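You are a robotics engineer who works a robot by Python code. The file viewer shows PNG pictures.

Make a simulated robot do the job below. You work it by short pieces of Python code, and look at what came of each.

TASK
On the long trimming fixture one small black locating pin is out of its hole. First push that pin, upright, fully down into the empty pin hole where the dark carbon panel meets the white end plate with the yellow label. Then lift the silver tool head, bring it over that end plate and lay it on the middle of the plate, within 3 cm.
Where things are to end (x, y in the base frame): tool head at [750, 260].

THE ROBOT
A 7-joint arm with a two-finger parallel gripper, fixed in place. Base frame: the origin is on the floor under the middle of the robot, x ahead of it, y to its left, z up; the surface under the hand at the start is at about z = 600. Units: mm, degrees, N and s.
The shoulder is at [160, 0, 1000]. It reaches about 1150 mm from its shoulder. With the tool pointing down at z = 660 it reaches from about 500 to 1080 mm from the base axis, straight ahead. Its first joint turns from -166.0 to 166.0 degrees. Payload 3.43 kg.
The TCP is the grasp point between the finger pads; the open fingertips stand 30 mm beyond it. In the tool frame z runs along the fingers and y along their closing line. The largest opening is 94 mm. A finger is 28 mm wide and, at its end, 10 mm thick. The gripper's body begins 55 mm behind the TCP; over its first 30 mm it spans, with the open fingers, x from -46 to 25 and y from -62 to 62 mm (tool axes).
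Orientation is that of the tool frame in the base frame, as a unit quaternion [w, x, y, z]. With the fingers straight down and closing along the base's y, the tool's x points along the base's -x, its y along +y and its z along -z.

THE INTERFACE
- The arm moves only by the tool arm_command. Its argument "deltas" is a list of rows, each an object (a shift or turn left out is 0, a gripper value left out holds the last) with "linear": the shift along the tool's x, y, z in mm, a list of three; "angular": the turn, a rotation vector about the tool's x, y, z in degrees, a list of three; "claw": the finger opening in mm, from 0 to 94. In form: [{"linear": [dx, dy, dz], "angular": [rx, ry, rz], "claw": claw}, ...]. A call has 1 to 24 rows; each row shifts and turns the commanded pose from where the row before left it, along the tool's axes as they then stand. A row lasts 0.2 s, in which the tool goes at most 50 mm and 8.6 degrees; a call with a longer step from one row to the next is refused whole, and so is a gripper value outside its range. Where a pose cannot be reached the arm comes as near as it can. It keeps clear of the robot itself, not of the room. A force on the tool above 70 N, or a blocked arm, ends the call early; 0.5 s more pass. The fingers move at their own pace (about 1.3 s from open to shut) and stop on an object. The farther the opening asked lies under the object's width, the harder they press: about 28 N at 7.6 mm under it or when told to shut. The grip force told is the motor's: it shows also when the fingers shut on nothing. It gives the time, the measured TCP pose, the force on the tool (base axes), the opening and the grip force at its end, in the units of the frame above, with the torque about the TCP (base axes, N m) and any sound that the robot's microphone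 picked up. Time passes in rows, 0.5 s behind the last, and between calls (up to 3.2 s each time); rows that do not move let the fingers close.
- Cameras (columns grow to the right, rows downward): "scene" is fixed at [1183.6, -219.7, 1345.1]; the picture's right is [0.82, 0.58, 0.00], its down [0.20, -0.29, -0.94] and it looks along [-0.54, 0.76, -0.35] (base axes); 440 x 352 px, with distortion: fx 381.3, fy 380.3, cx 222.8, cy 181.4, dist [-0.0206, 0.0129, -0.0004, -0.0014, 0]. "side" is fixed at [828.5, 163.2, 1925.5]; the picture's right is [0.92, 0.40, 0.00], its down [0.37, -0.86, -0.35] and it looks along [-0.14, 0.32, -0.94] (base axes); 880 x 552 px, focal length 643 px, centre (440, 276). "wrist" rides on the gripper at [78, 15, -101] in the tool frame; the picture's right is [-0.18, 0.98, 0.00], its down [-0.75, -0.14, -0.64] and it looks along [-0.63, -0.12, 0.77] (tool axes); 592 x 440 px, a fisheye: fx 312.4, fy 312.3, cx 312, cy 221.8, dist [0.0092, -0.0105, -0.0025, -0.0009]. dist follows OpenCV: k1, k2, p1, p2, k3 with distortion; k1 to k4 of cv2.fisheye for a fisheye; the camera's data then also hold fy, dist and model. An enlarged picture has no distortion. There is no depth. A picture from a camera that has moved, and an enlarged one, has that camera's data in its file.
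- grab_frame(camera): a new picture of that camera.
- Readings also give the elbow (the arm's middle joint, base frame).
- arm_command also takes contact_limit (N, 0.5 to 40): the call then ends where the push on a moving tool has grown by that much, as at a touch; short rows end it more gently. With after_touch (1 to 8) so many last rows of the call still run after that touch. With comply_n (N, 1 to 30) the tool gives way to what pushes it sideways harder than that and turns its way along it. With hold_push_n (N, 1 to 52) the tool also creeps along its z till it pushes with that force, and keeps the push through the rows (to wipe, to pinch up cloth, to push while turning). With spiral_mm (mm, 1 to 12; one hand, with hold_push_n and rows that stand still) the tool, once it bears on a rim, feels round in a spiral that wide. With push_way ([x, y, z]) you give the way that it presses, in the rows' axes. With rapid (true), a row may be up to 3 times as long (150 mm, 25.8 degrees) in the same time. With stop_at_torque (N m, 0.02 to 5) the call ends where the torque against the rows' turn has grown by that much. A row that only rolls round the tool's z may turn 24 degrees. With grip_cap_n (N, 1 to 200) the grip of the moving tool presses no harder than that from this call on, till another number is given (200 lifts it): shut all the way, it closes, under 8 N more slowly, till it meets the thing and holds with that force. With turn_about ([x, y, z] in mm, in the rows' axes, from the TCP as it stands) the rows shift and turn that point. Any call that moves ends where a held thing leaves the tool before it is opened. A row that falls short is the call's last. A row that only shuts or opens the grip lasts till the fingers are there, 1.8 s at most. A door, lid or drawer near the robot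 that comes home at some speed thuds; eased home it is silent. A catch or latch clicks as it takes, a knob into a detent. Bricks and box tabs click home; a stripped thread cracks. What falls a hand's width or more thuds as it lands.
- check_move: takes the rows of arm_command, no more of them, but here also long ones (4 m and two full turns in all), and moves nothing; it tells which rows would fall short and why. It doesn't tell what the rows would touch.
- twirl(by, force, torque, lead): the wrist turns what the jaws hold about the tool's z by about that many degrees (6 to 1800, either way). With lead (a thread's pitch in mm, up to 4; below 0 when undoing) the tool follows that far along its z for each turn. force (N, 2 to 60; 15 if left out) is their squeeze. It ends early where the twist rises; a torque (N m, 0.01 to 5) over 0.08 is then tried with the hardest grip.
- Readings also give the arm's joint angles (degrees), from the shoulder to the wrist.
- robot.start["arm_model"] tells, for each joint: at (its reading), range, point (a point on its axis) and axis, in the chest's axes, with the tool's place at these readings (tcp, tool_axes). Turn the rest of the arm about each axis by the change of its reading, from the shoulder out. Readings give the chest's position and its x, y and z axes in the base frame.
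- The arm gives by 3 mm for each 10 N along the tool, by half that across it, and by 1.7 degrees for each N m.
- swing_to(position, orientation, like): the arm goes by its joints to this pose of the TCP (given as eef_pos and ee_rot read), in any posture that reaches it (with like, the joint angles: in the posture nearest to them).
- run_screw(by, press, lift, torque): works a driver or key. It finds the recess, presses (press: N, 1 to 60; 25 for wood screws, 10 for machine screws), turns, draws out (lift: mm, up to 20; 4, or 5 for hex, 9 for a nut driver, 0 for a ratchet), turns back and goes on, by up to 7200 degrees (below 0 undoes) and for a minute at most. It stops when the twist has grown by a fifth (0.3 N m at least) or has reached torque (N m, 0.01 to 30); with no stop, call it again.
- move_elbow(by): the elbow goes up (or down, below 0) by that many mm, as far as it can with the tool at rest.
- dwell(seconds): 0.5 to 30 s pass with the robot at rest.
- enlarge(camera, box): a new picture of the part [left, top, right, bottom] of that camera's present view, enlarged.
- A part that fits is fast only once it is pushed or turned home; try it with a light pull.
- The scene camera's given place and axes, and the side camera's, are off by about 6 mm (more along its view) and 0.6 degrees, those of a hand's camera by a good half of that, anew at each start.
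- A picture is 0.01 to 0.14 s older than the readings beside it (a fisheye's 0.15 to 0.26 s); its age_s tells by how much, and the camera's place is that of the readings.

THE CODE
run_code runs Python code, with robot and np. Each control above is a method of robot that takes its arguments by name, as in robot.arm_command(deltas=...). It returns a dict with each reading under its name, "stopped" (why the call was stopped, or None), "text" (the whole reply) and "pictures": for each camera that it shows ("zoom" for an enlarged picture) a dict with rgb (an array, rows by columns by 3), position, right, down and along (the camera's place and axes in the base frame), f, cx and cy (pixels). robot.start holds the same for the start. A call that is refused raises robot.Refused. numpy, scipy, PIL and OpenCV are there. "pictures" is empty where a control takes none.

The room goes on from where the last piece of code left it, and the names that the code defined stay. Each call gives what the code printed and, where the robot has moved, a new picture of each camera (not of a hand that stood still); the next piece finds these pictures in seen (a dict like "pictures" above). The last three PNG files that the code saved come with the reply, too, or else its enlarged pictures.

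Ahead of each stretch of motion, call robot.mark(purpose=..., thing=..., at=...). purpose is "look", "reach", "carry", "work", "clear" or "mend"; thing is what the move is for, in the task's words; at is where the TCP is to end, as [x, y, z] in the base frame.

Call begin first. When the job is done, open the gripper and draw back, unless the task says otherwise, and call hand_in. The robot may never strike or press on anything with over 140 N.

Request:
begin()

```text
The code runs in /workdir/runs/start0.
time_s: 0.0
eef_pos: [346.1, 575.5, 1238.6]
ee_rot: [0.0, 0.0, 1.0, 0.0]
force: [-0.2, 0.6, -0.5]
ft_torque: [0.02, -0.04, 0.0]
finger_gap: 94.0
finger_force: 0.0
joint angles: [-70.6, 13.9, 1.9, 85.3, -0.5, 80.8, 72.5]
elbow: [210.1, 152.9, 1473.7]
chest position: [160.3, -0.2, 998.5]
chest axes: [[1.0, 0.0, -0.0004], [0.0, 1.0, -0.0001], [0.0004, 0.0001, 1.0]]
at 0 s; pictures: scene, wrist, side
```

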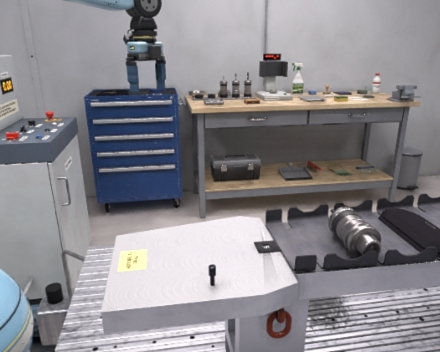

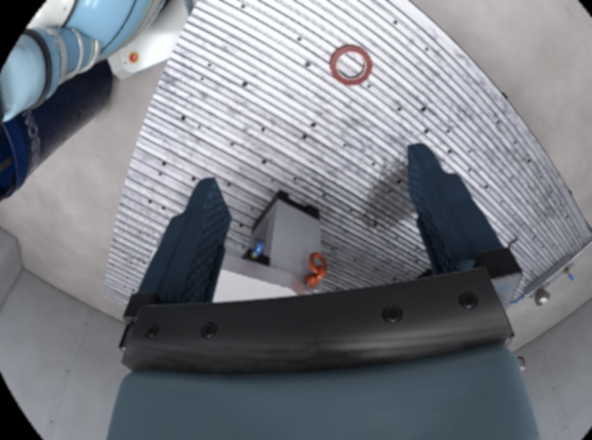

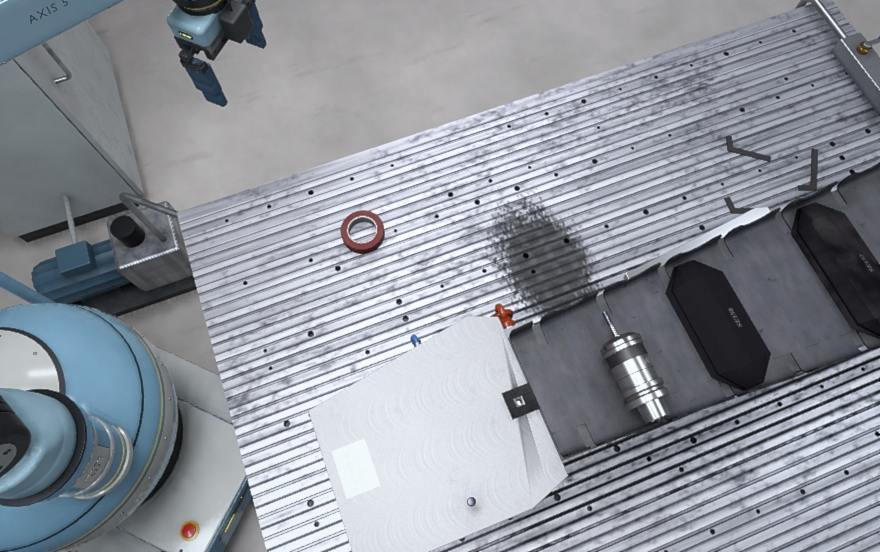

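```python
import cv2, json
from PIL import Image
print(robot.start.keys())
print(robot.start['arm_model'])
for k,v in robot.start['pictures'].items():
    print(k,{a:(b if a!='rgb' else b.shape) for a,b in v.items()})
Z={}
def zoom(cam,box,name):
    r=robot.enlarge(camera=cam,box=box)
    p=r['pictures']['zoom']
    Z[name]=p
    Image.fromarray(p['rgb']).save(name+'.png')
    print(name,{a:(b if a!='rgb' else b.shape) for a,b in p.items()})
    return p
zoom('side',[440,360,580,530],'s1')
zoom('scene',[190,225,300,305],'c1')
zoom('side',[570,290,710,440],'s2')
```

```text
dict_keys(['stopped', 'text', 'time_s', 'eef_pos', 'ee_rot', 'force', 'ft_torque', 'finger_gap', 'finger_force', 'joint angles', 'elbow', 'chest position', 'chest axes', 'pictures', 'arm_model'])
{'at': [-70.59, 13.93, 1.93, 85.27, -0.47, 80.81, 72.54], 'range': [[-164.0, 164.0], [-84.0, 118.0], [-147.0, 147.0], [2.0, 147.0], [-164.0, 164.0], [-115.0, 115.0], [-172.0, 172.0]], 'point': [[-0.3, -0.1, -158.5], [-0.4, -0.1, 1.5], [11.5, 33.9, 146.6], [51.7, 152.7, 474.8], [96.0, 292.3, 494.6], [185.0, 575.1, 446.6], [185.1, 575.2, 376.6]], 'axis': [[0.0004, 0.0001, -1.0], [-0.9432, 0.3323, -0.0003], [0.0796, 0.227, 0.9706], [-0.9535, 0.3014, 0.0077], [0.2963, 0.9417, -0.1595], [-0.9539, 0.3001, -0.0004], [0.0004, 0.0001, -1.0]], 'slides': [False, False, False, False, False, False, False], 'tcp': [185.1, 575.2, 241.6], 'tool_axes': [[-1.0, 0.0, -0.0004], [0.0, 1.0, 0.0001], [0.0004, 0.0001, -1.0]]}
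scene {'position': array([1183.6, -219.7, 1345.1]), 'right': array([0.8154, 0.5789, 0.    ]), 'down': array([ 0.2043, -0.2877, -0.9357]), 'along': array([-0.5417,  0.7629, -0.3529]), 'f': 381.3, 'cx': 222.8, 'cy': 181.4, 'fy': 380.3, 'dist': array([-0.0206,  0.0129, -0.0004, -0.0014,  0.    ]), 'model': 'radial', 'age_s': 0.097, 'rgb': (352, 440, 3)}
wrist {'position': array([ 268.9,  590.5, 1338.4]), 'right': array([ 1.855e-01,  9.826e-01, -7.000e-04]), 'down': array([ 0.7537, -0.142 ,  0.6416]), 'along': array([ 0.6304, -0.1195, -0.767 ]), 'f': 312.4, 'cx': 312.0, 'cy': 221.8, 'fy': 312.3, 'dist': array([ 0.0092, -0.0105, -0.0025, -0.0009]), 'model': 'fisheye', 'age_s': 0.214, 'rgb': (440, 592, 3)}
side {'position': array([ 828.5,  163.2, 1925.5]), 'right': array([0.917 , 0.3989, 0.    ]), 'down': array([ 0.3733, -0.8581, -0.3526]), 'along': array([-0.1406,  0.3233, -0.9358]), 'f': 643.0, 'cx': 440.0, 'cy': 276.0, 'age_s': 0.06, 'rgb': (552, 880, 3)}
s1 {'position': array([ 828.5,  163.2, 1925.5]), 'right': array([0.917 , 0.3989, 0.    ]), 'down': array([ 0.3733, -0.8581, -0.3526]), 'along': array([-0.1406,  0.3233, -0.9358]), 'f': 2087.9, 'cx': 212.7, 'cy': -272.8, 'age_s': 0.06, 'rgb': (552, 880, 3)}
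c1 {'position': array([1183.6, -219.7, 1345.1]), 'right': array([0.8154, 0.5789, 0.    ]), 'down': array([ 0.2043, -0.2877, -0.9357]), 'along': array([-0.5417,  0.7629, -0.3529]), 'f': 1520.6, 'cx': 130.7, 'cy': -159.8, 'age_s': 0.097, 'rgb': (351, 440, 3)}
s2 {'position': array([ 828.5,  163.2, 1925.5]), 'right': array([0.917 , 0.3989, 0.    ]), 'down': array([ 0.3733, -0.8581, -0.3526]), 'along': array([-0.1406,  0.3233, -0.9358]), 'f': 2366.3, 'cx': -296.0, 'cy': -51.5, 'age_s': 0.06, 'rgb': (552, 880, 3)}
at 0 s; pictures: s1.png, c1.png, s2.png
```

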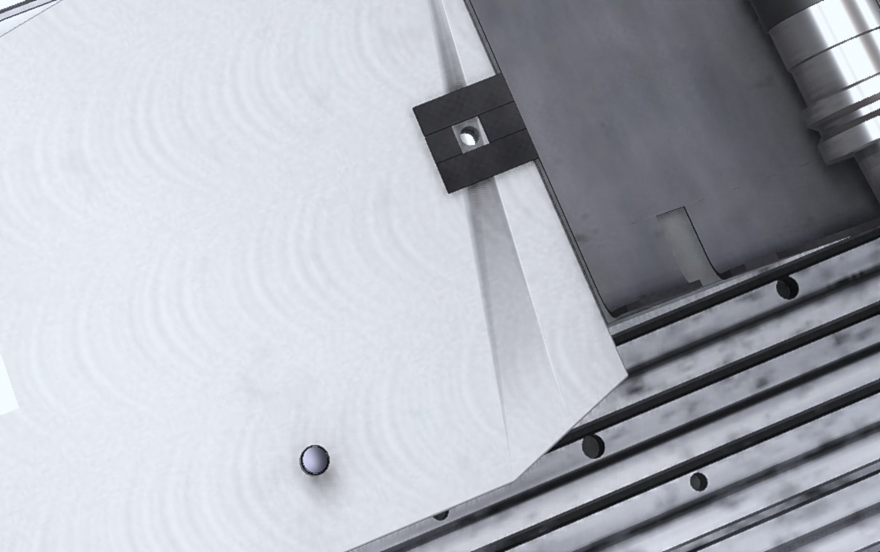

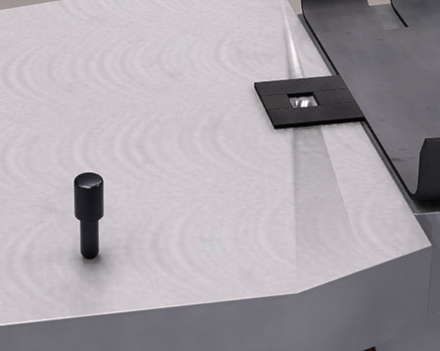

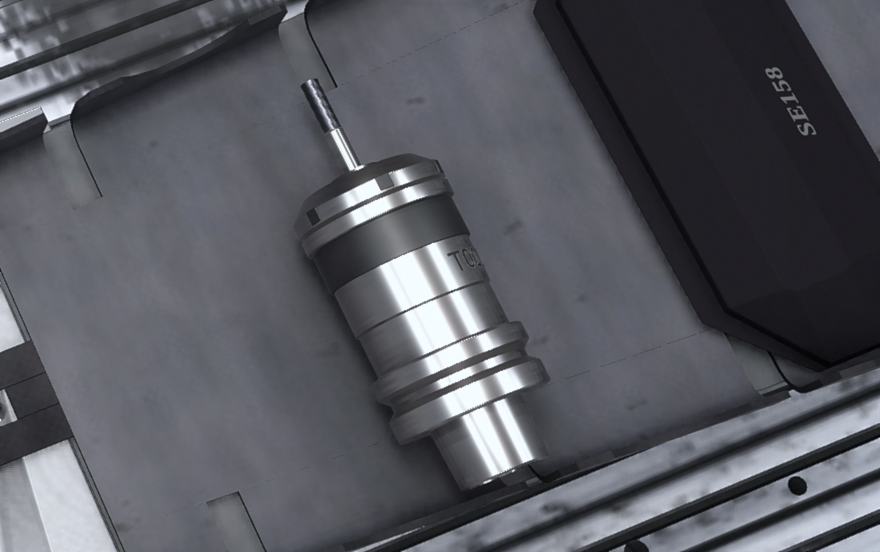

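```python
zoom('scene',[192,256,232,292],'c_pin')
zoom('scene',[247,232,287,262],'c_hole')
zoom('side',[490,380,550,420],'s_hole')
```

```text
c_pin {'position': array([1183.6, -219.7, 1345.1]), 'right': array([0.8154, 0.5789, 0.    ]), 'down': array([ 0.2043, -0.2877, -0.9357]), 'along': array([-0.5417,  0.7629, -0.3529]), 'f': 3689.5, 'cx': 324.2, 'cy': -724.3, 'age_s': 0.097, 'rgb': (351, 440, 3)}
c_hole {'position': array([1183.6, -219.7, 1345.1]), 'right': array([0.8154, 0.5789, 0.    ]), 'down': array([ 0.2043, -0.2877, -0.9357]), 'along': array([-0.5417,  0.7629, -0.3529]), 'f': 4183.1, 'cx': -266.1, 'cy': -547.3, 'age_s': 0.097, 'rgb': (351, 440, 3)}
s_hole {'position': array([ 828.5,  163.2, 1925.5]), 'right': array([0.917 , 0.3989, 0.    ]), 'down': array([ 0.3733, -0.8581, -0.3526]), 'along': array([-0.1406,  0.3233, -0.9358]), 'f': 8873.7, 'cx': -664.0, 'cy': -1435.2, 'age_s': 0.06, 'rgb': (552, 880, 3)}
at 0 s; pictures: c_pin.png, c_hole.png, s_hole.png
```

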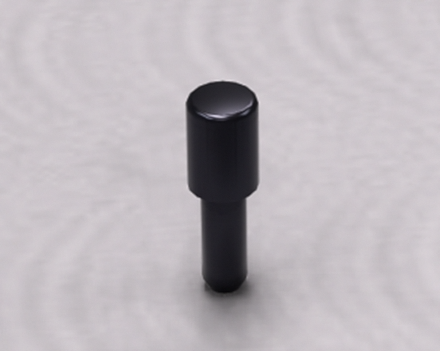

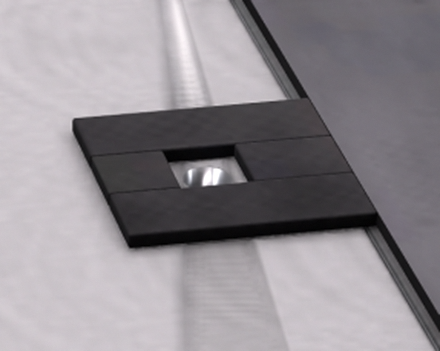

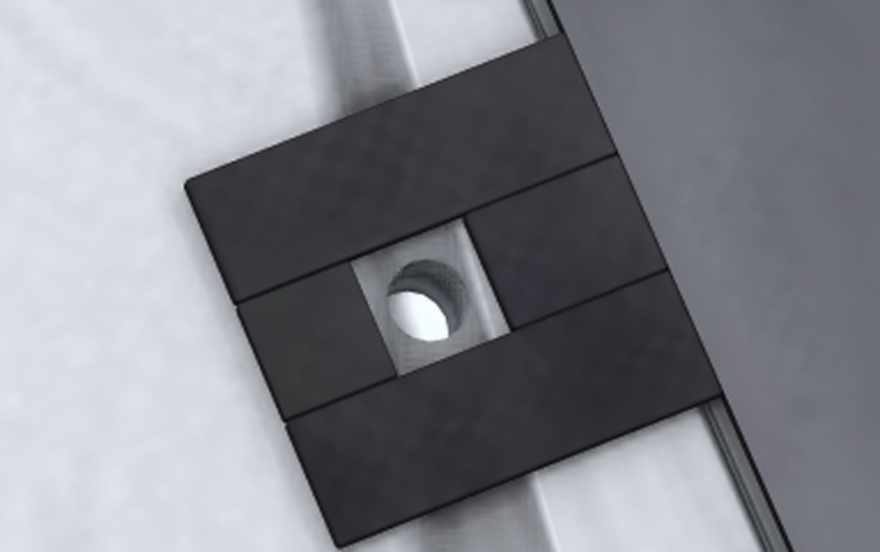

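```python
zoom('side',[441,482,501,522],'s_pin')
zoom('scene',[315,195,395,265],'c_tool')
zoom('scene',[90,200,310,352],'c_plate')
```

```text
s_pin {'position': array([ 828.5,  163.2, 1925.5]), 'right': array([0.917 , 0.3989, 0.    ]), 'down': array([ 0.3733, -0.8581, -0.3526]), 'along': array([-0.1406,  0.3233, -0.9358]), 'f': 8873.7, 'cx': 12.2, 'cy': -2842.8, 'age_s': 0.06, 'rgb': (552, 880, 3)}
c_tool {'position': array([1183.6, -219.7, 1345.1]), 'right': array([0.8154, 0.5789, 0.    ]), 'down': array([ 0.2043, -0.2877, -0.9357]), 'along': array([-0.5417,  0.7629, -0.3529]), 'f': 1893.0, 'cx': -439.7, 'cy': -68.0, 'age_s': 0.097, 'rgb': (351, 440, 3)}
c_plate {'position': array([1183.6, -219.7, 1345.1]), 'right': array([0.8154, 0.5789, 0.    ]), 'down': array([ 0.2043, -0.2877, -0.9357]), 'along': array([-0.5417,  0.7629, -0.3529]), 'f': 758.8, 'cx': 265.1, 'cy': -14.4, 'age_s': 0.097, 'rgb': (351, 440, 3)}
at 0 s; pictures: s_pin.png, c_tool.png, c_plate.png
```

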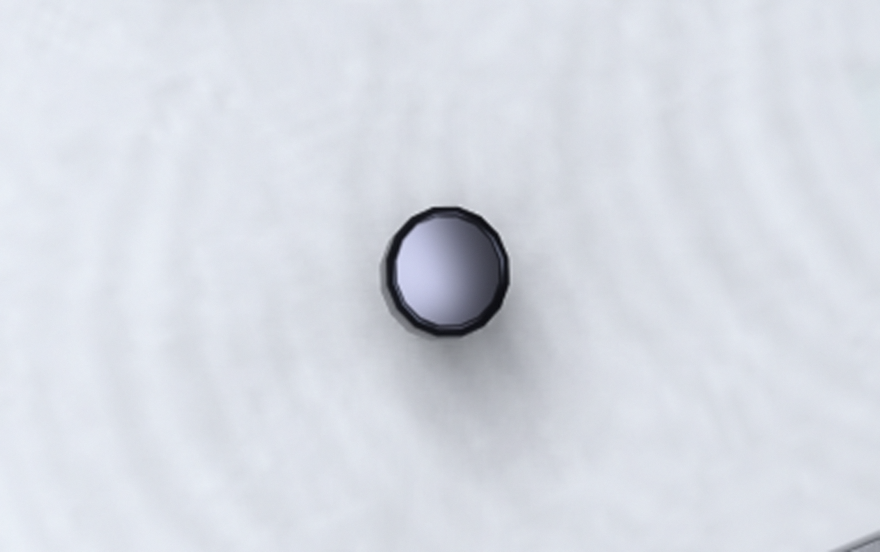

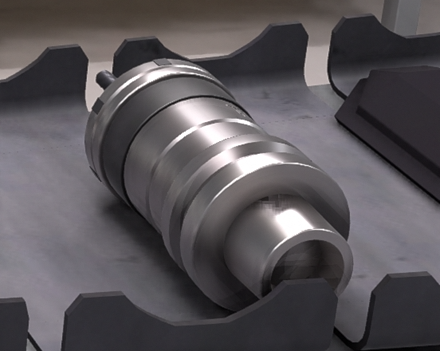

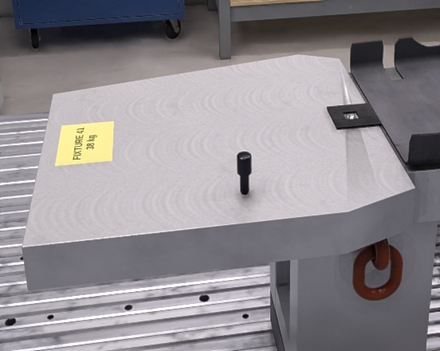

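```python
def ray(p,u,v):
    if p.get('model')=='fisheye':
        K=np.array([[p['f'],0,p['cx']],[0,p['fy'],p['cy']],[0,0,1.]])
        xy=cv2.fisheye.undistortPoints(np.array([[[u,v]]],float),K,np.array(p['dist'],float))[0,0]
    elif p.get('model')=='radial':
        K=np.array([[p['f'],0,p['cx']],[0,p['fy'],p['cy']],[0,0,1.]])
        xy=cv2.undistortPoints(np.array([[[u,v]]],float),K,np.array(p['dist'],float))[0,0]
    else:
        xy=[(u-p['cx'])/p['f'],(v-p['cy'])/p.get('fy',p['f'])]
    d=p['right']*xy[0]+p['down']*xy[1]+p['along']
    return np.array(p['position'],float),d/np.linalg.norm(d)
def tri(*obs):
    A=np.zeros((3,3));b=np.zeros(3);rs=[]
    for p,u,v in obs:
        o,d=ray(p,u,v);M=np.eye(3)-np.outer(d,d);A+=M;b+=M@o;rs.append((o,M))
    X=np.linalg.solve(A,b)
    return X,[round(float(np.linalg.norm(M@(X-o))),2) for o,M in rs]
def onz(p,u,v,z):
    o,d=ray(p,u,v);return o+d*(z-o[2])/d[2]
def proj(p,X):
    d=np.array(X,float)-p['position'];x,y,z=d@p['right'],d@p['down'],d@p['along']
    if p.get('model')=='fisheye':
        r=np.hypot(x,y);th=np.arctan2(r,z);k=p['dist'];t=th*(1+k[0]*th**2+k[1]*th**4+k[2]*th**6+k[3]*th**8)
        return np.array([p['cx']+p['f']*t*x/r,p['cy']+p['fy']*t*y/r])
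    return np.array([p['cx']+p['f']*x/z,p['cy']+p.get('fy',p['f'])*y/z])
np.set_printoptions(precision=2,suppress=True)
print('pin top',tri((Z['c_pin'],223,99),(Z['s_pin'],448,271)))
for a,b in zip([(73,119),(309,98),(378,213),(130,236),(163,150),(234,144),(248,181),(178,188)],[(185,183),(562,33),(722,396),(338,547),(351,261),(463,217),(511,331),(398,377)]):
    print(tri((Z['c_hole'],*a),(Z['s_hole'],*b)))
S=robot.start['pictures']['side'];C=robot.start['pictures']['scene']
print('plate')
print(tri((Z['c_plate'],53,94),(S,309,411)))
print(tri((Z['c_plate'],414,188),(Z['s1'],628,375)))
print(tri((Z['c_plate'],348,213),(Z['s1'],513,481)))
print('label')
for a,b in zip([(61,125),(113,121),(112,161),(56,166)],[(331,450),(364,439),(380,486),(347,499)]):
    print(tri((Z['c_plate'],*a),(S,*b)))
print('tool tip',tri((Z['c_tool'],103,78),(Z['s2'],309,82)))
print('tool back',tri((Z['c_tool'],307,272),(Z['s2'],506,478)))
```

```text
pin top (array([861.24, 201.19, 997.61]), [2.21, 2.21])
(array([844.55, 361.6 , 962.35]), [1.7, 1.7])
(array([876.2 , 393.11, 962.53]), [1.59, 1.59])
(array([905.81, 362.97, 963.31]), [1.53, 1.53])
(array([873.9 , 331.81, 962.9 ]), [1.73, 1.73])
(array([864.01, 360.72, 962.87]), [1.57, 1.57])
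(array([873.4 , 369.96, 962.89]), [1.54, 1.54])
(array([882.13, 360.25, 962.98]), [1.06, 1.06])
(array([872.95, 350.97, 962.87]), [1.32, 1.32])
plate
(array([591.64, 224.56, 957.58]), [2.76, 2.76])
(array([974.55, 289.42, 961.16]), [0.71, 0.71])
(array([944.47, 228.56, 960.33]), [1.81, 1.81])
label
(array([647.47, 187.42, 957.91]), [2.93, 2.93])
(array([685.01, 220.51, 959.2 ]), [2.86, 2.86])
(array([734.86, 170.81, 959.58]), [3.13, 3.13])
(array([699.58, 136.66, 959.38]), [3.53, 3.53])
tool tip (array([941.1 , 531.26, 992.81]), [0.5, 0.5])
tool back (array([1060.93,  407.1 ,  997.38]), [0.36, 0.36])
at 0 s; pictures: none, as the robot has not moved
```

```python
zoom('scene',[105,10,195,100],'c_grip0')
zoom('side',[150,0,290,120],'s_grip0')
zoom('wrist',[130,100,500,330],'w_grip0')
for n in ['c_grip0','s_grip0','w_grip0']:
    print(n,[proj(Z[n],np.array(robot.start['eef_pos'])+[0,y,-30]) for y in (-47,47)])
```

```text
c_grip0 {'position': array([1183.6, -219.7, 1345.1]), 'right': array([0.82, 0.58, 0.  ]), 'down': array([ 0.2 , -0.29, -0.94]), 'along': array([-0.54,  0.76, -0.35]), 'f': 1473.0, 'cx': 501.6, 'cy': 666.0, 'age_s': 0.097, 'rgb': (351, 440, 3)}
s_grip0 {'position': array([ 828.5,  163.2, 1925.5]), 'right': array([0.92, 0.4 , 0.  ]), 'down': array([ 0.37, -0.86, -0.35]), 'along': array([-0.14,  0.32, -0.94]), 'f': 2957.9, 'cx': 1452.0, 'cy': 1269.6, 'age_s': 0.06, 'rgb': (552, 880, 3)}
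w_grip0 {'position': array([ 268.9,  590.5, 1338.4]), 'right': array([ 0.19,  0.98, -0.  ]), 'down': array([ 0.75, -0.14,  0.64]), 'along': array([ 0.63, -0.12, -0.77]), 'f': 414.1, 'cx': 289.5, 'cy': 308.0, 'age_s': 0.214, 'rgb': (592, 592, 3)}
c_grip0 [array([158.61, 310.83]), array([250.15, 298.28])]
s_grip0 [array([427.91, 438.42]), array([588.01, 197.96])]
w_grip0 [array([165.75, 264.66]), array([421.  , 223.01])]
at 0 s; pictures: c_grip0.png, s_grip0.png, w_grip0.png
```

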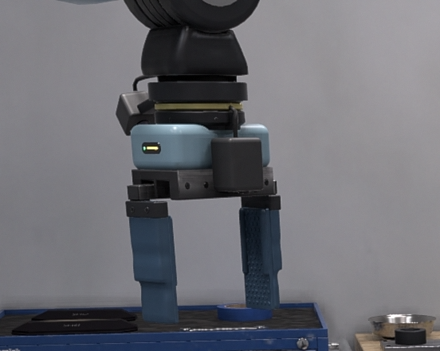

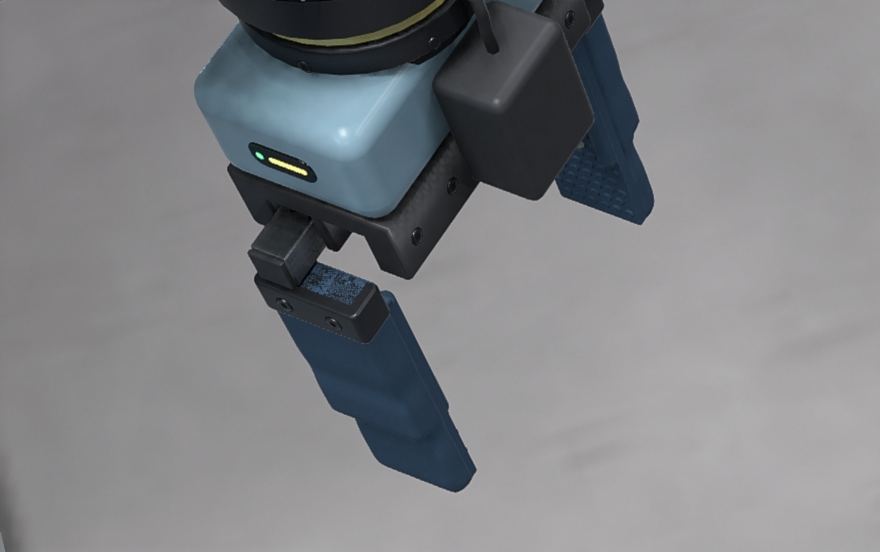

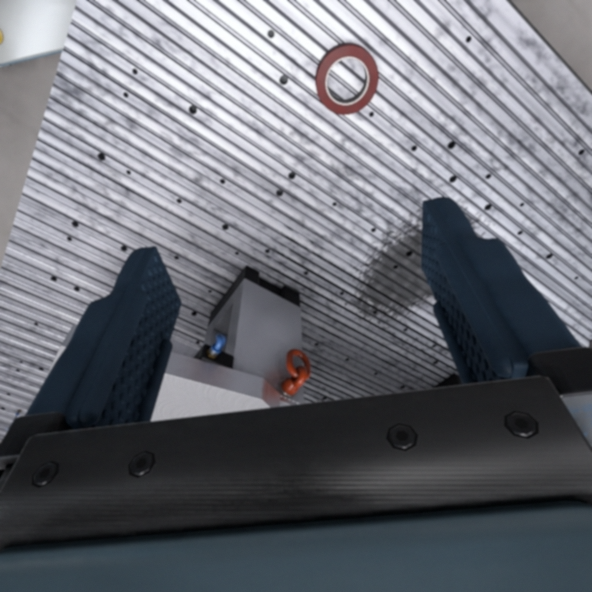

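```python
from scipy.spatial.transform import Rotation as Rot, Slerp
def q2R(q): return Rot.from_quat([q[1],q[2],q[3],q[0]])
def R2q(R):
    x,y,z,w=R.as_quat();return [w,x,y,z]
R0=q2R([0,0,1,0])
def yawR(a): return Rot.from_euler('z',a,degrees=True)*R0
cmd={'p':np.array(robot.start['eef_pos'],float),'R':q2R(robot.start['ee_rot'])}
last=robot.start
def rows_from(poses,claws=None,p=None,R=None):
    p=cmd['p'] if p is None else p; R=cmd['R'] if R is None else R
    rows=[]
    for i,(pp,RR) in enumerate(poses):
        row={'linear':[float(v) for v in R.inv().apply(pp-p)],'angular':[float(v) for v in np.degrees((R.inv()*RR).as_rotvec())]}
        if claws is not None and claws[i] is not None: row['claw']=float(claws[i])
        rows.append(row);p,R=pp,RR
    return rows
def ease(n,a=0.25):
    t=np.linspace(0,1,2001);v=np.minimum(1,np.minimum(t,1-t)/a);v=np.sin(v*np.pi/2)**1.0
    s=np.concatenate([[0],np.cumsum((v[1:]+v[:-1])/2)]);s/=s[-1]
    return np.interp(np.arange(1,n+1)/n,t,s)
def bez(P,n,a=0.25):
    P=np.array(P,float);t=np.linspace(0,1,1001)[:,None,None];Q=np.repeat(P[None],1001,0)
    while Q.shape[1]>1: Q=Q[:,:-1]*(1-t)+Q[:,1:]*t
    Q=Q[:,0];L=np.concatenate([[0],np.cumsum(np.linalg.norm(np.diff(Q,axis=0),axis=1))])
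    s=ease(n,a)
    return s,np.stack([np.interp(s*L[-1],L,Q[:,k]) for k in range(3)],1)
def path(ctrl,R1,n,a=0.25,rs=(0,1)):
    s,Q=bez([cmd['p']]+list(ctrl),n,a)
    sl=Slerp([0,1],Rot.concatenate([cmd['R'],R1]))
    return [(q,sl(float(np.clip((si-rs[0])/(rs[1]-rs[0]),0,1)))) for si,q in zip(s,Q)]
def show(r):
    print({k:r[k] for k in r if k not in('pictures','text','chest position','chest axes')})
def go(poses,claws=None,**kw):
    global last
    rows=rows_from(poses,claws)
    r=robot.arm_command(deltas=rows,**kw);last=r
    if r['stopped'] is None: cmd['p'],cmd['R']=np.array(poses[-1][0]),poses[-1][1]
    else: cmd['p'],cmd['R']=np.array(r['eef_pos'],float),q2R(r['ee_rot'])
    print(r['text']);print('cmd',cmd['p'],'meas-cmd',np.array(r['eef_pos'])-cmd['p'],'rot err',np.degrees((q2R(r['ee_rot'])*cmd['R'].inv()).as_rotvec()))
    return r
Rp=yawR(-45)
tgt=np.array([861,201,1065.])
ps=path([[700,330,1230],[861,201,1150],tgt],Rp,20,rs=(0,0.85))
cl=list(np.interp(range(20),[0,6,14,19],[94,94,40,40]))
rows=rows_from(ps,cl)
print(max(np.linalg.norm(r['linear']) for r in rows))
print(robot.check_move(deltas=rows)['text'])
```

```text
42.199679651784685
every row is in reach
at 0 s; pictures: scene, wrist, side
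```

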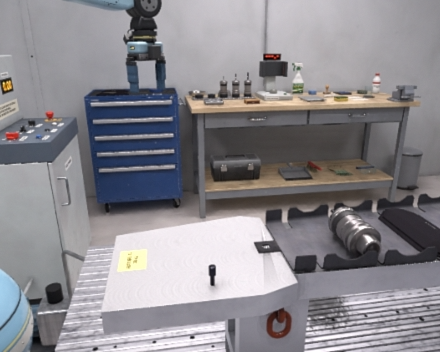

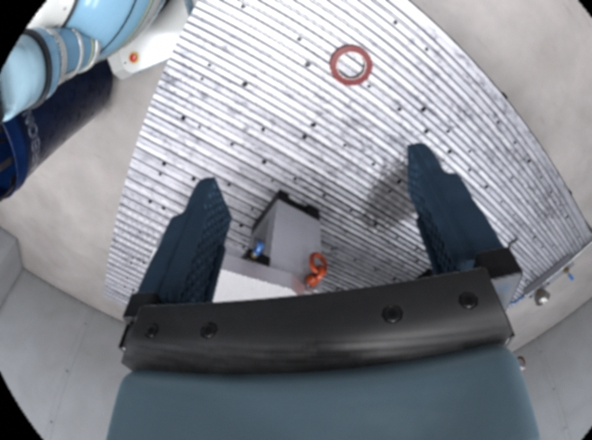

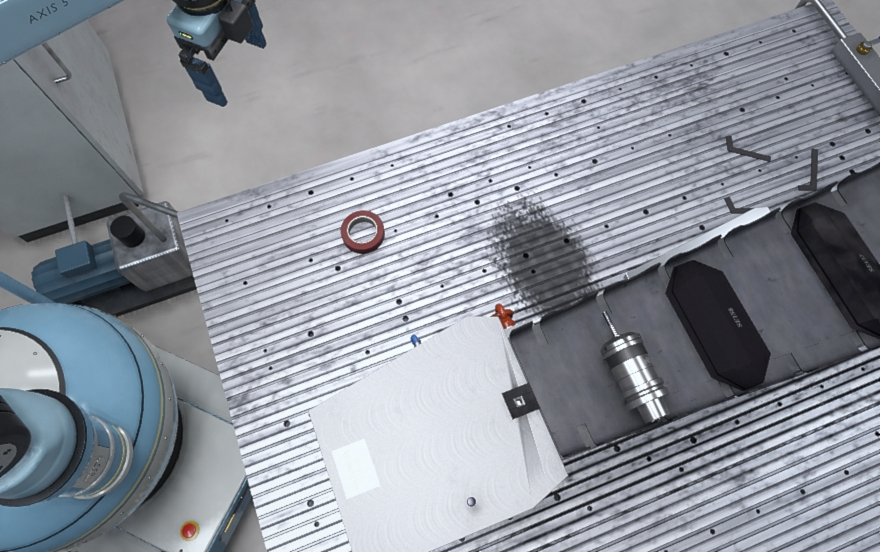

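```python
Z['s_plate']=robot.enlarge(camera='side',box=[290,300,590,552])['pictures']['zoom']
Z['s_tool']=robot.enlarge(camera='side',box=[590,300,690,430])['pictures']['zoom']
robot.mark(purpose='reach',thing='small black locating pin',at=[861,201,1016])
r=go(ps,cl)
zoom('wrist',[230,110,390,270],'w1')
zoom('scene',[175,205,255,295],'c2')
```

```text
time_s: 5.1
eef_pos: [861.6, 199.8, 1064.5]
ee_rot: [-0.001, 0.384, 0.923, 0.001]
force: [-0.5, 0.8, 0.6]
ft_torque: [-0.01, 0.01, -0.01]
finger_gap: 39.7
finger_force: 0.2
joint angles: [-27.9, 33.5, -18.7, 79.6, 11.0, 68.7, 53.1]
elbow: [439.7, 133.4, 1390.8]
joints allow a turn about the tool's z of: [150.0, -270.0]
chest position: [160.6, -0.3, 998.4]
chest axes: [[1.0, 0.0, -0.0007], [0.0, 1.0, 0.0], [0.0007, 0.0, 1.0]]
cmd [ 861.  201. 1065.] meas-cmd [ 0.6 -1.2 -0.5] rot err [ 0.15  0.06 -0.18]
w1 {'position': array([ 818.5,  266.4, 1165.6]), 'right': array([ 0.83,  0.56, -0.  ]), 'down': array([ 0.43, -0.64,  0.64]), 'along': array([ 0.36, -0.53, -0.77]), 'f': 1082.6, 'cx': 303.5, 'cy': 417.0, 'age_s': 0.207, 'rgb': (592, 592, 3)}
c2 {'position': array([1183.6, -219.7, 1345.1]), 'right': array([0.82, 0.58, 0.  ]), 'down': array([ 0.2 , -0.29, -0.94]), 'along': array([-0.54,  0.76, -0.35]), 'f': 1477.1, 'cx': 249.9, 'cy': -91.8, 'age_s': 0.09, 'rgb': (351, 440, 3)}
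at 5 s; pictures: scene, wrist, side, w1.png, c2.png
```

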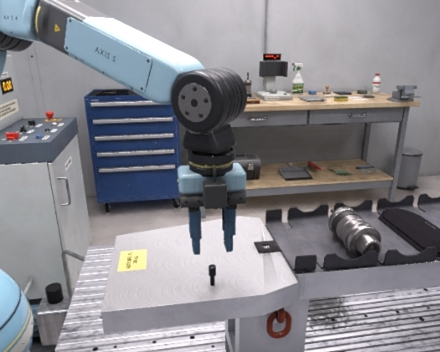

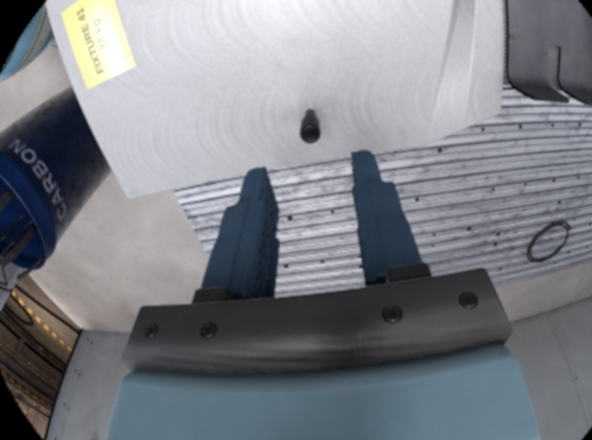

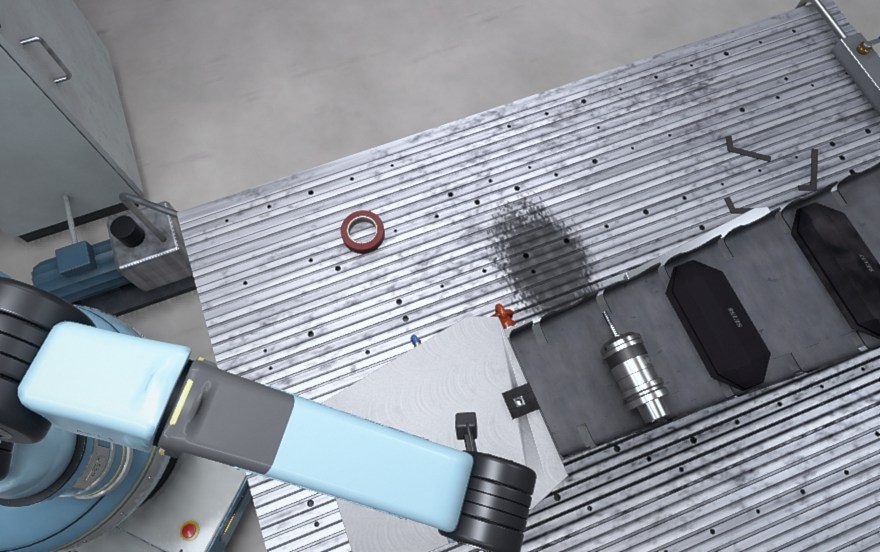

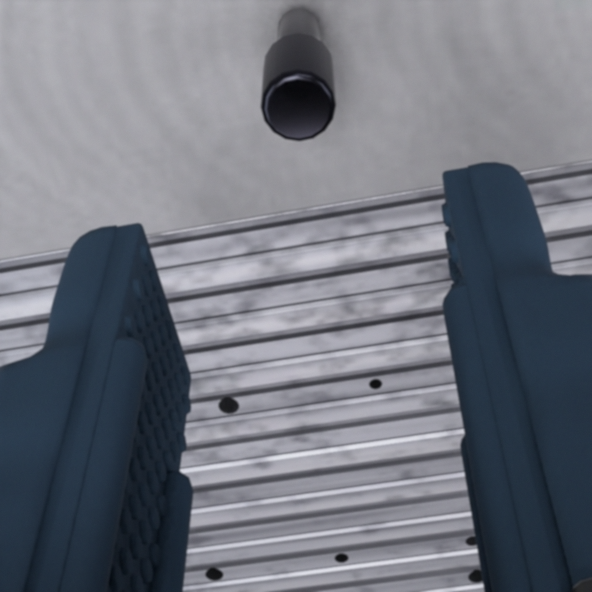

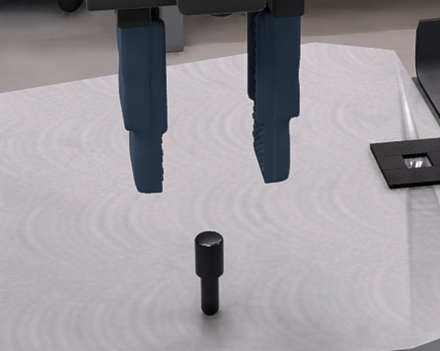

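```python
def toolpt(r,v): return np.array(r['eef_pos'])+q2R(r['ee_rot']).apply(v)
r1=last
zoom('scene',[186,228,240,292],'c2b')
for n in ['w1','c2','c2b']:
    print(n)
    for x in (14,-14):
        print(x,[proj(Z[n],toolpt(r1,[x,y,30])) for y in (-19.85,19.85)])
print('pin top wrist+scene',tri((Z['w1'],298,106),(Z['c_pin'],223,99)))
print('pin top wrist+side',tri((Z['w1'],298,106),(Z['s_pin'],448,271)))
def big(n,box,s,out):
    im=Image.fromarray(Z[n]['rgb']).crop(box);im.resize((im.width*s,im.height*s),Image.BICUBIC).save(out)
big('c2b',(0,0,440,351),2,'a.png')
```

```text
c2b {'position': array([1183.6, -219.7, 1345.1]), 'right': array([0.82, 0.58, 0.  ]), 'down': array([ 0.2 , -0.29, -0.94]), 'along': array([-0.54,  0.76, -0.35]), 'f': 2078.0, 'cx': 273.1, 'cy': -254.8, 'age_s': 0.09, 'rgb': (351, 440, 3)}
w1
14 [array([125.95, 188.03]), array([421.2 , 137.55])]
-14 [array([179.37, 353.49]), array([443.23, 313.6 ])]
c2
14 [array([149.9 , 149.69]), array([244.16, 141.75])]
-14 [array([157.05, 184.94]), array([255.34, 176.29])]
c2b
14 [array([132.42,  84.93]), array([265.03,  73.76])]
-14 [array([142.48, 134.52]), array([280.75, 122.36])]
pin top wrist+scene (array([860.29, 204.63, 995.63]), [0.88, 0.88])
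pin top wrist+side (array([860.72, 200.64, 987.34]), [0.96, 0.96])
at 5 s; pictures: c2b.png, a.png
```

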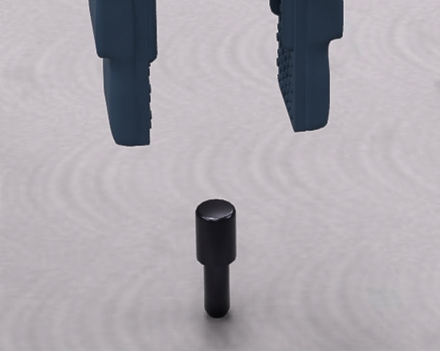

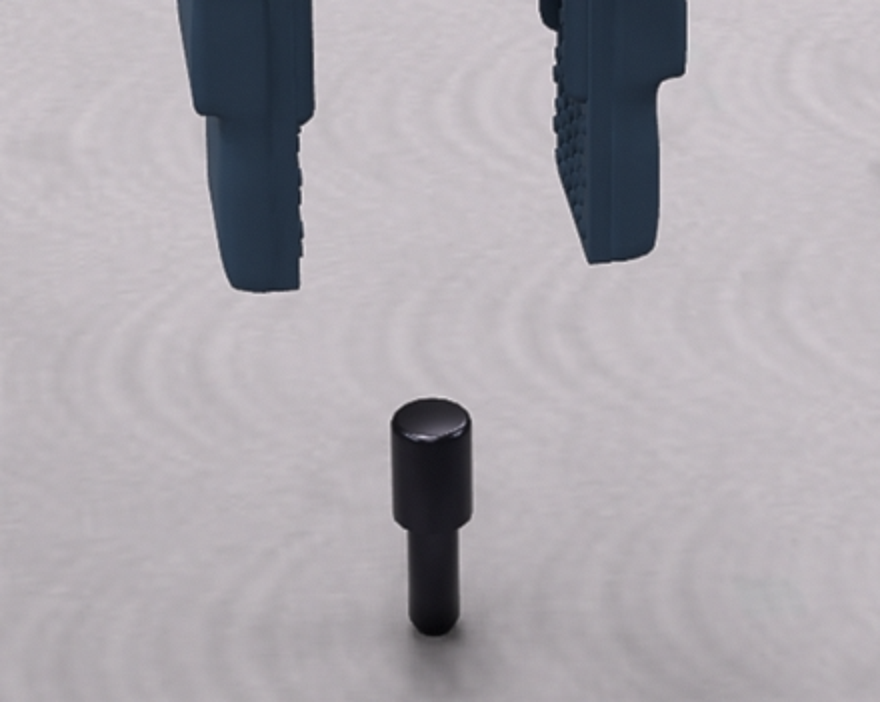

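```python
W1=robot.grab_frame(camera='wrist')['pictures']['wrist'];Z['W1']=W1
zoom('wrist',[235,150,305,250],'w1L')
zoom('wrist',[335,135,405,235],'w1R')
zoom('wrist',[280,95,340,155],'w1pin')
```

```text
w1L {'position': array([ 818.5,  266.4, 1165.6]), 'right': array([ 0.83,  0.56, -0.  ]), 'down': array([ 0.43, -0.64,  0.64]), 'along': array([ 0.36, -0.53, -0.77]), 'f': 1788.2, 'cx': 544.7, 'cy': 426.4, 'age_s': 0.207, 'rgb': (592, 592, 3)}
w1R {'position': array([ 818.5,  266.4, 1165.6]), 'right': array([ 0.83,  0.56, -0.  ]), 'down': array([ 0.43, -0.64,  0.64]), 'along': array([ 0.36, -0.53, -0.77]), 'f': 1755.0, 'cx': -45.3, 'cy': 515.8, 'age_s': 0.207, 'rgb': (592, 592, 3)}
w1pin {'position': array([ 818.5,  266.4, 1165.6]), 'right': array([ 0.83,  0.56, -0.  ]), 'down': array([ 0.43, -0.64,  0.64]), 'along': array([ 0.36, -0.53, -0.77]), 'f': 2208.4, 'cx': 310.6, 'cy': 1011.1, 'age_s': 0.207, 'rgb': (592, 592, 3)}
at 5 s; pictures: w1L.png, w1R.png, w1pin.png
```

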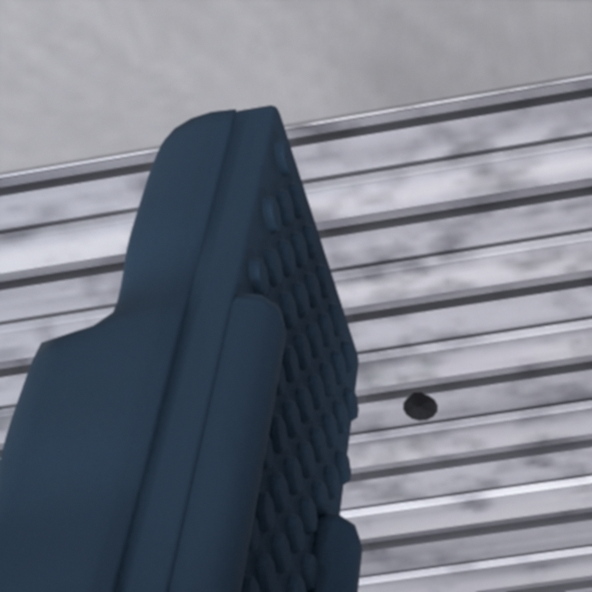

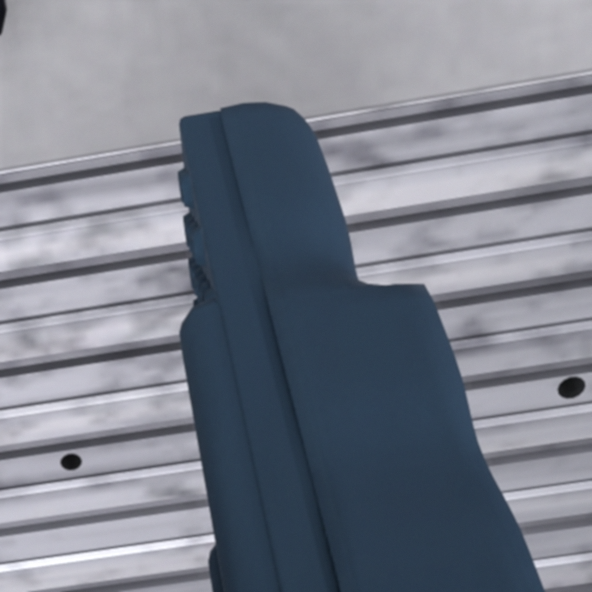

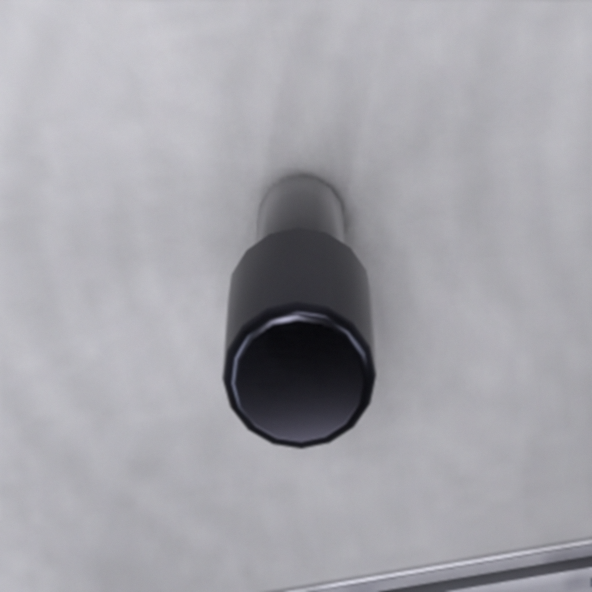

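```python
zoom('wrist',[50,0,160,110],'w1lab')
zoom('wrist',[420,50,560,160],'w1cor')
Image.fromarray(Z['s_plate']['rgb']).save('s_plate.png')
```

```text
w1lab {'position': array([ 818.5,  266.4, 1165.6]), 'right': array([ 0.83,  0.56, -0.  ]), 'down': array([ 0.43, -0.64,  0.64]), 'along': array([ 0.36, -0.53, -0.77]), 'f': 598.2, 'cx': 923.5, 'cy': 808.8, 'age_s': 0.207, 'rgb': (592, 592, 3)}
w1cor {'position': array([ 818.5,  266.4, 1165.6]), 'right': array([ 0.83,  0.56, -0.  ]), 'down': array([ 0.43, -0.64,  0.64]), 'along': array([ 0.36, -0.53, -0.77]), 'f': 711.3, 'cx': -259.5, 'cy': 665.1, 'age_s': 0.207, 'rgb': (592, 592, 3)}
at 5 s; pictures: w1lab.png, w1cor.png, s_plate.png
```

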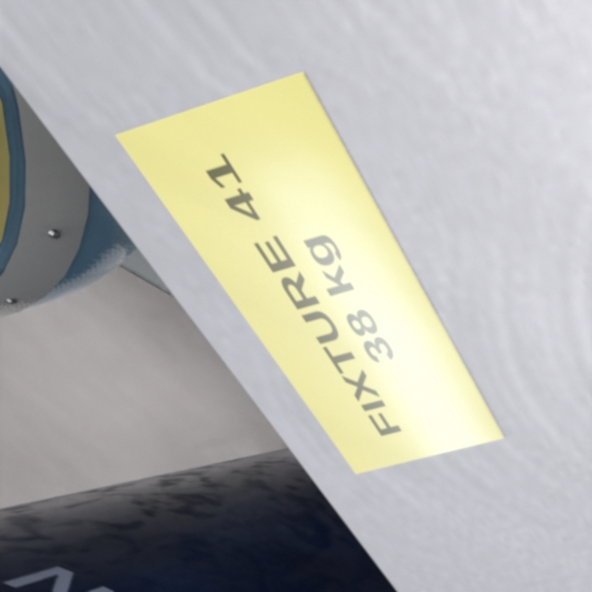

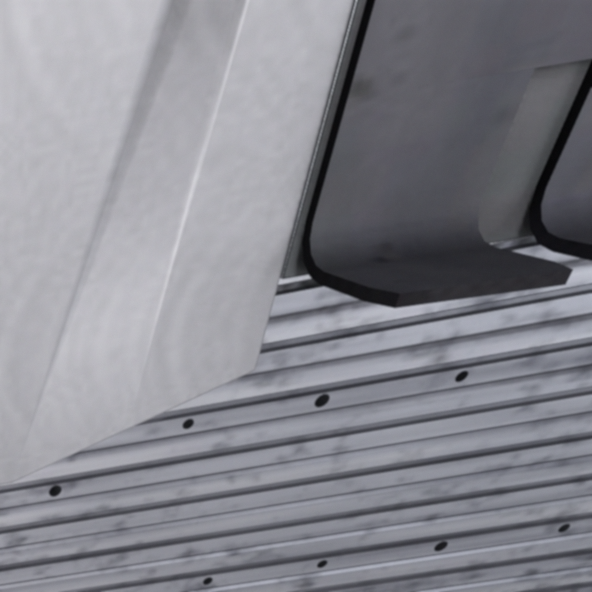

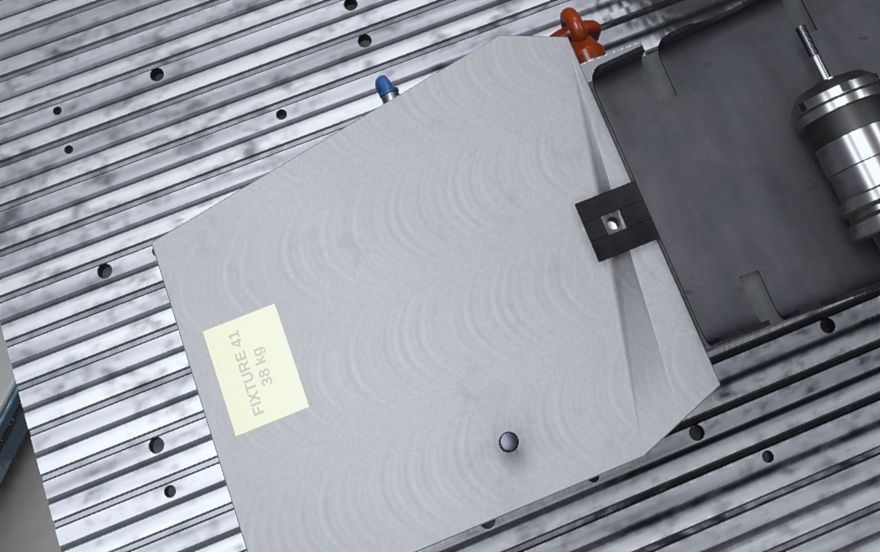

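```python
from scipy.optimize import least_squares
r0=robot.start
PR={}  # picture name -> (camera, readings)
for n in ['c_grip0','c_pin','c_hole','c_plate','c_tool','c1']: PR[n]=('scene',r0)
for n in ['s_grip0','s_pin','s_hole','s_plate','s_tool','s1','s2']: PR[n]=('side',r0)
PR['w_grip0']=('wrist',r0)
for n in ['w1','w1L','w1R','w1pin','w1lab','w1cor','W1']: PR[n]=('wrist',r1)
for n in ['c2','c2b']: PR[n]=('scene',r1)
FO=[('w1L',1,-1,275,106,2),('w1L',-1,-1,358,362,5),('w1R',1,1,180,118,2),
('c2b',-1,-1,149.5,144.5,1),('c2b',-1,1,295,131.5,1),('c2b',1,1,277.5,79,3),
('w_grip0',1,-1,155,247,1.5),('w_grip0',-1,-1,181,301,2),('w_grip0',1,1,423,202,1.5),('w_grip0',-1,1,421,264,3),
('s_grip0',-1,1,641,224,4),('s_grip0',-1,-1,476,468,4),('c_grip0',-1,-1,178,319,2.5)]
SO={'pin':[('c_pin',223,98,1.5),('s_pin',448.5,271,2),('w1pin',299,381,2)],
'l1':[('s_plate',203,331,1),('w1lab',116,135,2),('c_plate',61,125,1)],
'l2':[('s_plate',275,304,1),('w1lab',303,71,2),('c_plate',113,121,1)],
'l3':[('s_plate',309,407,1),('w1lab',504,437,2),('c_plate',112,161,1)],
'l4':[('s_plate',236,435,1),('w1lab',356,473,2),('c_plate',56,166,1)],
'p1':[('s_plate',719,383,1),('w1cor',256,370,2),('c_plate',414,188,1)],
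'p2':[('s_plate',153,243,1),('c_plate',53,94,1)],
'p3':[('W1',128,198,1),('c_plate',23,246,1)]}
for i,(a,b) in enumerate(zip([(73,119),(309,98),(378,213),(130,236),(163,150),(234,144)],[(185,183),(562,33),(722,396),(338,547),(351,261),(463,217)])):
    SO['d%d'%i]=[('c_hole',*a,2),('s_hole',*b,3)]
SO['d6']=[('c_hole',248,181,2),('s_hole',511,331,3)];SO['d7']=[('c_hole',178,188,2),('s_hole',398,377,3)]
CI={'scene':0,'side':1,'wrist':2}
def corr(p,cam,x):
    e=x[6*CI[cam]:6*CI[cam]+6];B=np.stack([p['right'],p['down'],p['along']],1)
    B2=B@Rot.from_rotvec(np.radians(e[3:])).as_matrix();q=dict(p)
    q['position']=p['position']+B@e[:3];q['right'],q['down'],q['along']=B2.T
    return q
def BA(verbose=True):
    names=list(SO)
    x0=np.concatenate([np.zeros(18),[13,1,30,960,963]]+[tri(*[(Z[o[0]],o[1],o[2]) for o in SO[n]])[0] for n in names])
    def res(x,lab=None):
        out=[];cc={n:corr(Z[n],PR[n][0],x) for n in PR}
        sig=np.array([4,4,6,.4,.4,.4]*2+[2.5,2.5,3.5,.25,.25,.25])
        out+=list(x[:18]/sig)+[(x[18]-13)/1.5,(x[19]-1)/1,(x[20]-30)/0.7]
        for n,sx,sy,u,v,s in FO:
            r=PR[n][1];e=proj(cc[n],toolpt(r,[sx*x[18],sy*(r['finger_gap']/2+x[19]),x[20]]))-[u,v]
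            out+=list(e/s)
            if lab is not None: lab.append((n,sx,sy,e))
        for i,k in enumerate(names):
            X=x[23+3*i:26+3*i]
            for n,u,v,s in SO[k]:
                e=proj(cc[n],X)-[u,v];out+=list(e/s)
                if lab is not None: lab.append((k,n,e))
            if k[0]=='l' or k in('p1','p2','p3'): out.append((X[2]-x[21])/0.4)
            if k[0]=='d': out.append((X[2]-x[22])/0.2)
        return np.array(out)
    s=least_squares(res,x0,loss='soft_l1');x=s.x
    cov=np.linalg.inv(s.jac.T@s.jac);sd=np.sqrt(np.diag(cov))
    lab=[];res(x,lab)
    if verbose:
        for l in lab: print(l)
    print('cams',x[:18].reshape(3,6),'fing',x[18:23],sd[18:23],'cost',s.cost)
    P={k:x[23+3*i:26+3*i] for i,k in enumerate(names)}
    for i,k in enumerate(names): print(k,P[k],sd[23+3*i:26+3*i])
    return x,P
XB,P=BA()
print('hole',np.mean([P['d%d'%i] for i in range(4,8)],0),np.mean([P['d%d'%i] for i in range(4)],0))
```

```text
('w1L', 1, -1, array([-2.04,  0.06]))
('w1L', -1, -1, array([-3.53, -2.91]))
('w1R', 1, 1, array([-0.36,  1.06]))
('c2b', -1, -1, array([ 1.6 , -0.17]))
('c2b', -1, 1, array([-0.62,  0.06]))
('c2b', 1, 1, array([1.67, 6.04]))
('w_grip0', 1, -1, array([ 1.59, -1.53]))
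('w_grip0', -1, -1, array([1.55, 1.19]))
('w_grip0', 1, 1, array([ 6.08, -2.93]))
('w_grip0', -1, 1, array([6.13, 1.04]))
('s_grip0', -1, 1, array([-0.95,  0.11]))
('s_grip0', -1, -1, array([0.63, 0.83]))
('c_grip0', -1, -1, array([-0.38,  0.  ]))
('pin', 'c_pin', array([-0.87,  0.2 ]))
('pin', 's_pin', array([ 0.24, -0.51]))
('pin', 'w1pin', array([0.37, 0.27]))
('l1', 's_plate', array([-0.16,  0.42]))
('l1', 'w1lab', array([ 0.13, -0.55]))
('l1', 'c_plate', array([0.2, 0.5]))
('l2', 's_plate', array([-0.72, -0.45]))
('l2', 'w1lab', array([0.41, 0.27]))
('l2', 'c_plate', array([0.3 , 0.04]))
('l3', 's_plate', array([ 0.04, -0.43]))
('l3', 'w1lab', array([0.23, 0.55]))
('l3', 'c_plate', array([-0.36, -0.12]))
('l4', 's_plate', array([0.44, 0.22]))
('l4', 'w1lab', array([ 0.28, -0.9 ]))
('l4', 'c_plate', array([-1.  , -0.06]))
('p1', 's_plate', array([0.05, 0.94]))
('p1', 'w1cor', array([-0.62, -1.27]))
('p1', 'c_plate', array([ 0.67, -0.81]))
('p2', 's_plate', array([-0.08,  0.12]))
('p2', 'c_plate', array([ 0.16, -0.26]))
('p3', 'W1', array([-0.08,  0.5 ]))
('p3', 'c_plate', array([ 0.07, -0.42]))
('d0', 'c_hole', array([-0.44, -0.55]))
('d0', 's_hole', array([0.65, 0.25]))
('d1', 'c_hole', array([-1.06, -0.49]))
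('d1', 's_hole', array([1.45, 0.15]))
('d2', 'c_hole', array([-0.72,  0.59]))
('d2', 's_hole', array([ 0.9 , -0.51]))
('d3', 'c_hole', array([-0.64, -0.14]))
('d3', 's_hole', array([ 0.9 , -0.03]))
('d4', 'c_hole', array([0.01, 0.46]))
('d4', 's_hole', array([-0.07, -0.29]))
('d5', 'c_hole', array([-0.2 ,  0.34]))
('d5', 's_hole', array([ 0.23, -0.26]))
('d6', 'c_hole', array([ 2.96, -0.08]))
('d6', 's_hole', array([-3.38,  0.37]))
('d7', 'c_hole', array([ 1.6 , -0.16]))
('d7', 's_hole', array([-2.02,  0.36]))
cams [[-0.26 -1.03  1.07  0.18 -0.27  0.1 ]
 [-0.52 -1.93  4.01  0.27 -0.13 -0.29]
 [-2.28 -3.86 -1.06 -0.04  0.07  0.06]] fing [ 13.33   0.7   29.93 959.45 962.15] [0.27 0.16 0.69 0.96 1.07] cost 18.8176691306106
pin [855.48 206.56 996.81] [0.24 0.26 0.8 ]
l1 [644.09 189.66 959.52] [0.69 0.58 1.02]
l2 [679.43 224.99 959.51] [0.64 0.53 1.02]
l3 [729.07 175.37 959.43] [0.52 0.56 1.  ]
l4 [693.81 140.52 959.49] [0.62 0.63 1.01]
p1 [968.39 296.47 959.45] [0.71 0.7  0.99]
p2 [586.5  227.66 959.42] [0.83 0.77 1.03]
p3 [757.7   56.53 959.33] [0.92 0.94 1.01]
d0 [838.19 367.04 962.13] [0.49 0.51 1.08]
d1 [869.75 398.87 962.12] [0.54 0.56 1.09]
d2 [899.46 369.16 962.17] [0.52 0.52 1.08]
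d3 [867.64 337.57 962.14] [0.47 0.48 1.07]
d4 [857.63 366.47 962.17] [0.49 0.51 1.08]
d5 [867.   375.79 962.16] [0.5  0.52 1.08]
d6 [875.85 366.22 962.16] [0.62 0.54 1.08]
d7 [866.65 356.78 962.15] [0.52 0.51 1.08]
hole [866.78 366.31 962.16] [868.76 368.16 962.14]
at 5 s; pictures: none, as the robot has not moved
```

```python
off=np.array(last['eef_pos'])-cmd['p']
g=np.array([855.5,206.6,1014.3])
robot.mark(purpose='reach',thing='small black locating pin',at=list(g))
t=g-off
ps=path([[t[0],t[1],1050],[t[0],t[1],1035],t],Rp,6,a=0.4)
r2=go(ps,[36,32,28,26,26,26])
zoom('wrist',[265,130,365,230],'w2');PR['w2']=('wrist',r2)
zoom('scene',[186,240,240,295],'c3');PR['c3']=('scene',r2)
```

```text
time_s: 6.9
eef_pos: [852.9, 208.5, 1014.9]
ee_rot: [-0.001, 0.385, 0.923, 0.003]
force: [0.6, 0.4, 0.4]
ft_torque: [0.0, -0.01, 0.01]
finger_gap: 26.2
finger_force: 0.0
joint angles: [-28.4, 34.8, -18.0, 84.2, 11.8, 62.7, 53.2]
elbow: [447.9, 138.9, 1385.8]
joints allow a turn about the tool's z of: [150.0, -270.0]
chest position: [160.6, -0.3, 998.4]
chest axes: [[1.0, 0.0, -0.0007], [0.0, 1.0, 0.0], [0.0007, 0.0, 1.0]]
cmd [ 854.9  207.8 1014.8] meas-cmd [-2.   0.7  0.1] rot err [ 0.36 -0.03 -0.28]
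w2 {'position': array([ 810. ,  272.8, 1115.4]), 'right': array([0.83, 0.56, 0.  ]), 'down': array([ 0.43, -0.64,  0.64]), 'along': array([ 0.36, -0.53, -0.77]), 'f': 1781.0, 'cx': 277.5, 'cy': 544.4, 'age_s': 0.233, 'rgb': (592, 592, 3)}
c3 {'position': array([1183.6, -219.7, 1345.1]), 'right': array([0.82, 0.58, 0.  ]), 'down': array([ 0.2 , -0.29, -0.94]), 'along': array([-0.54,  0.76, -0.35]), 'f': 2418.6, 'cx': 281.9, 'cy': -373.1, 'age_s': 0.082, 'rgb': (351, 440, 3)}
at 7 s; pictures: scene, wrist, side, w2.png, c3.png
```

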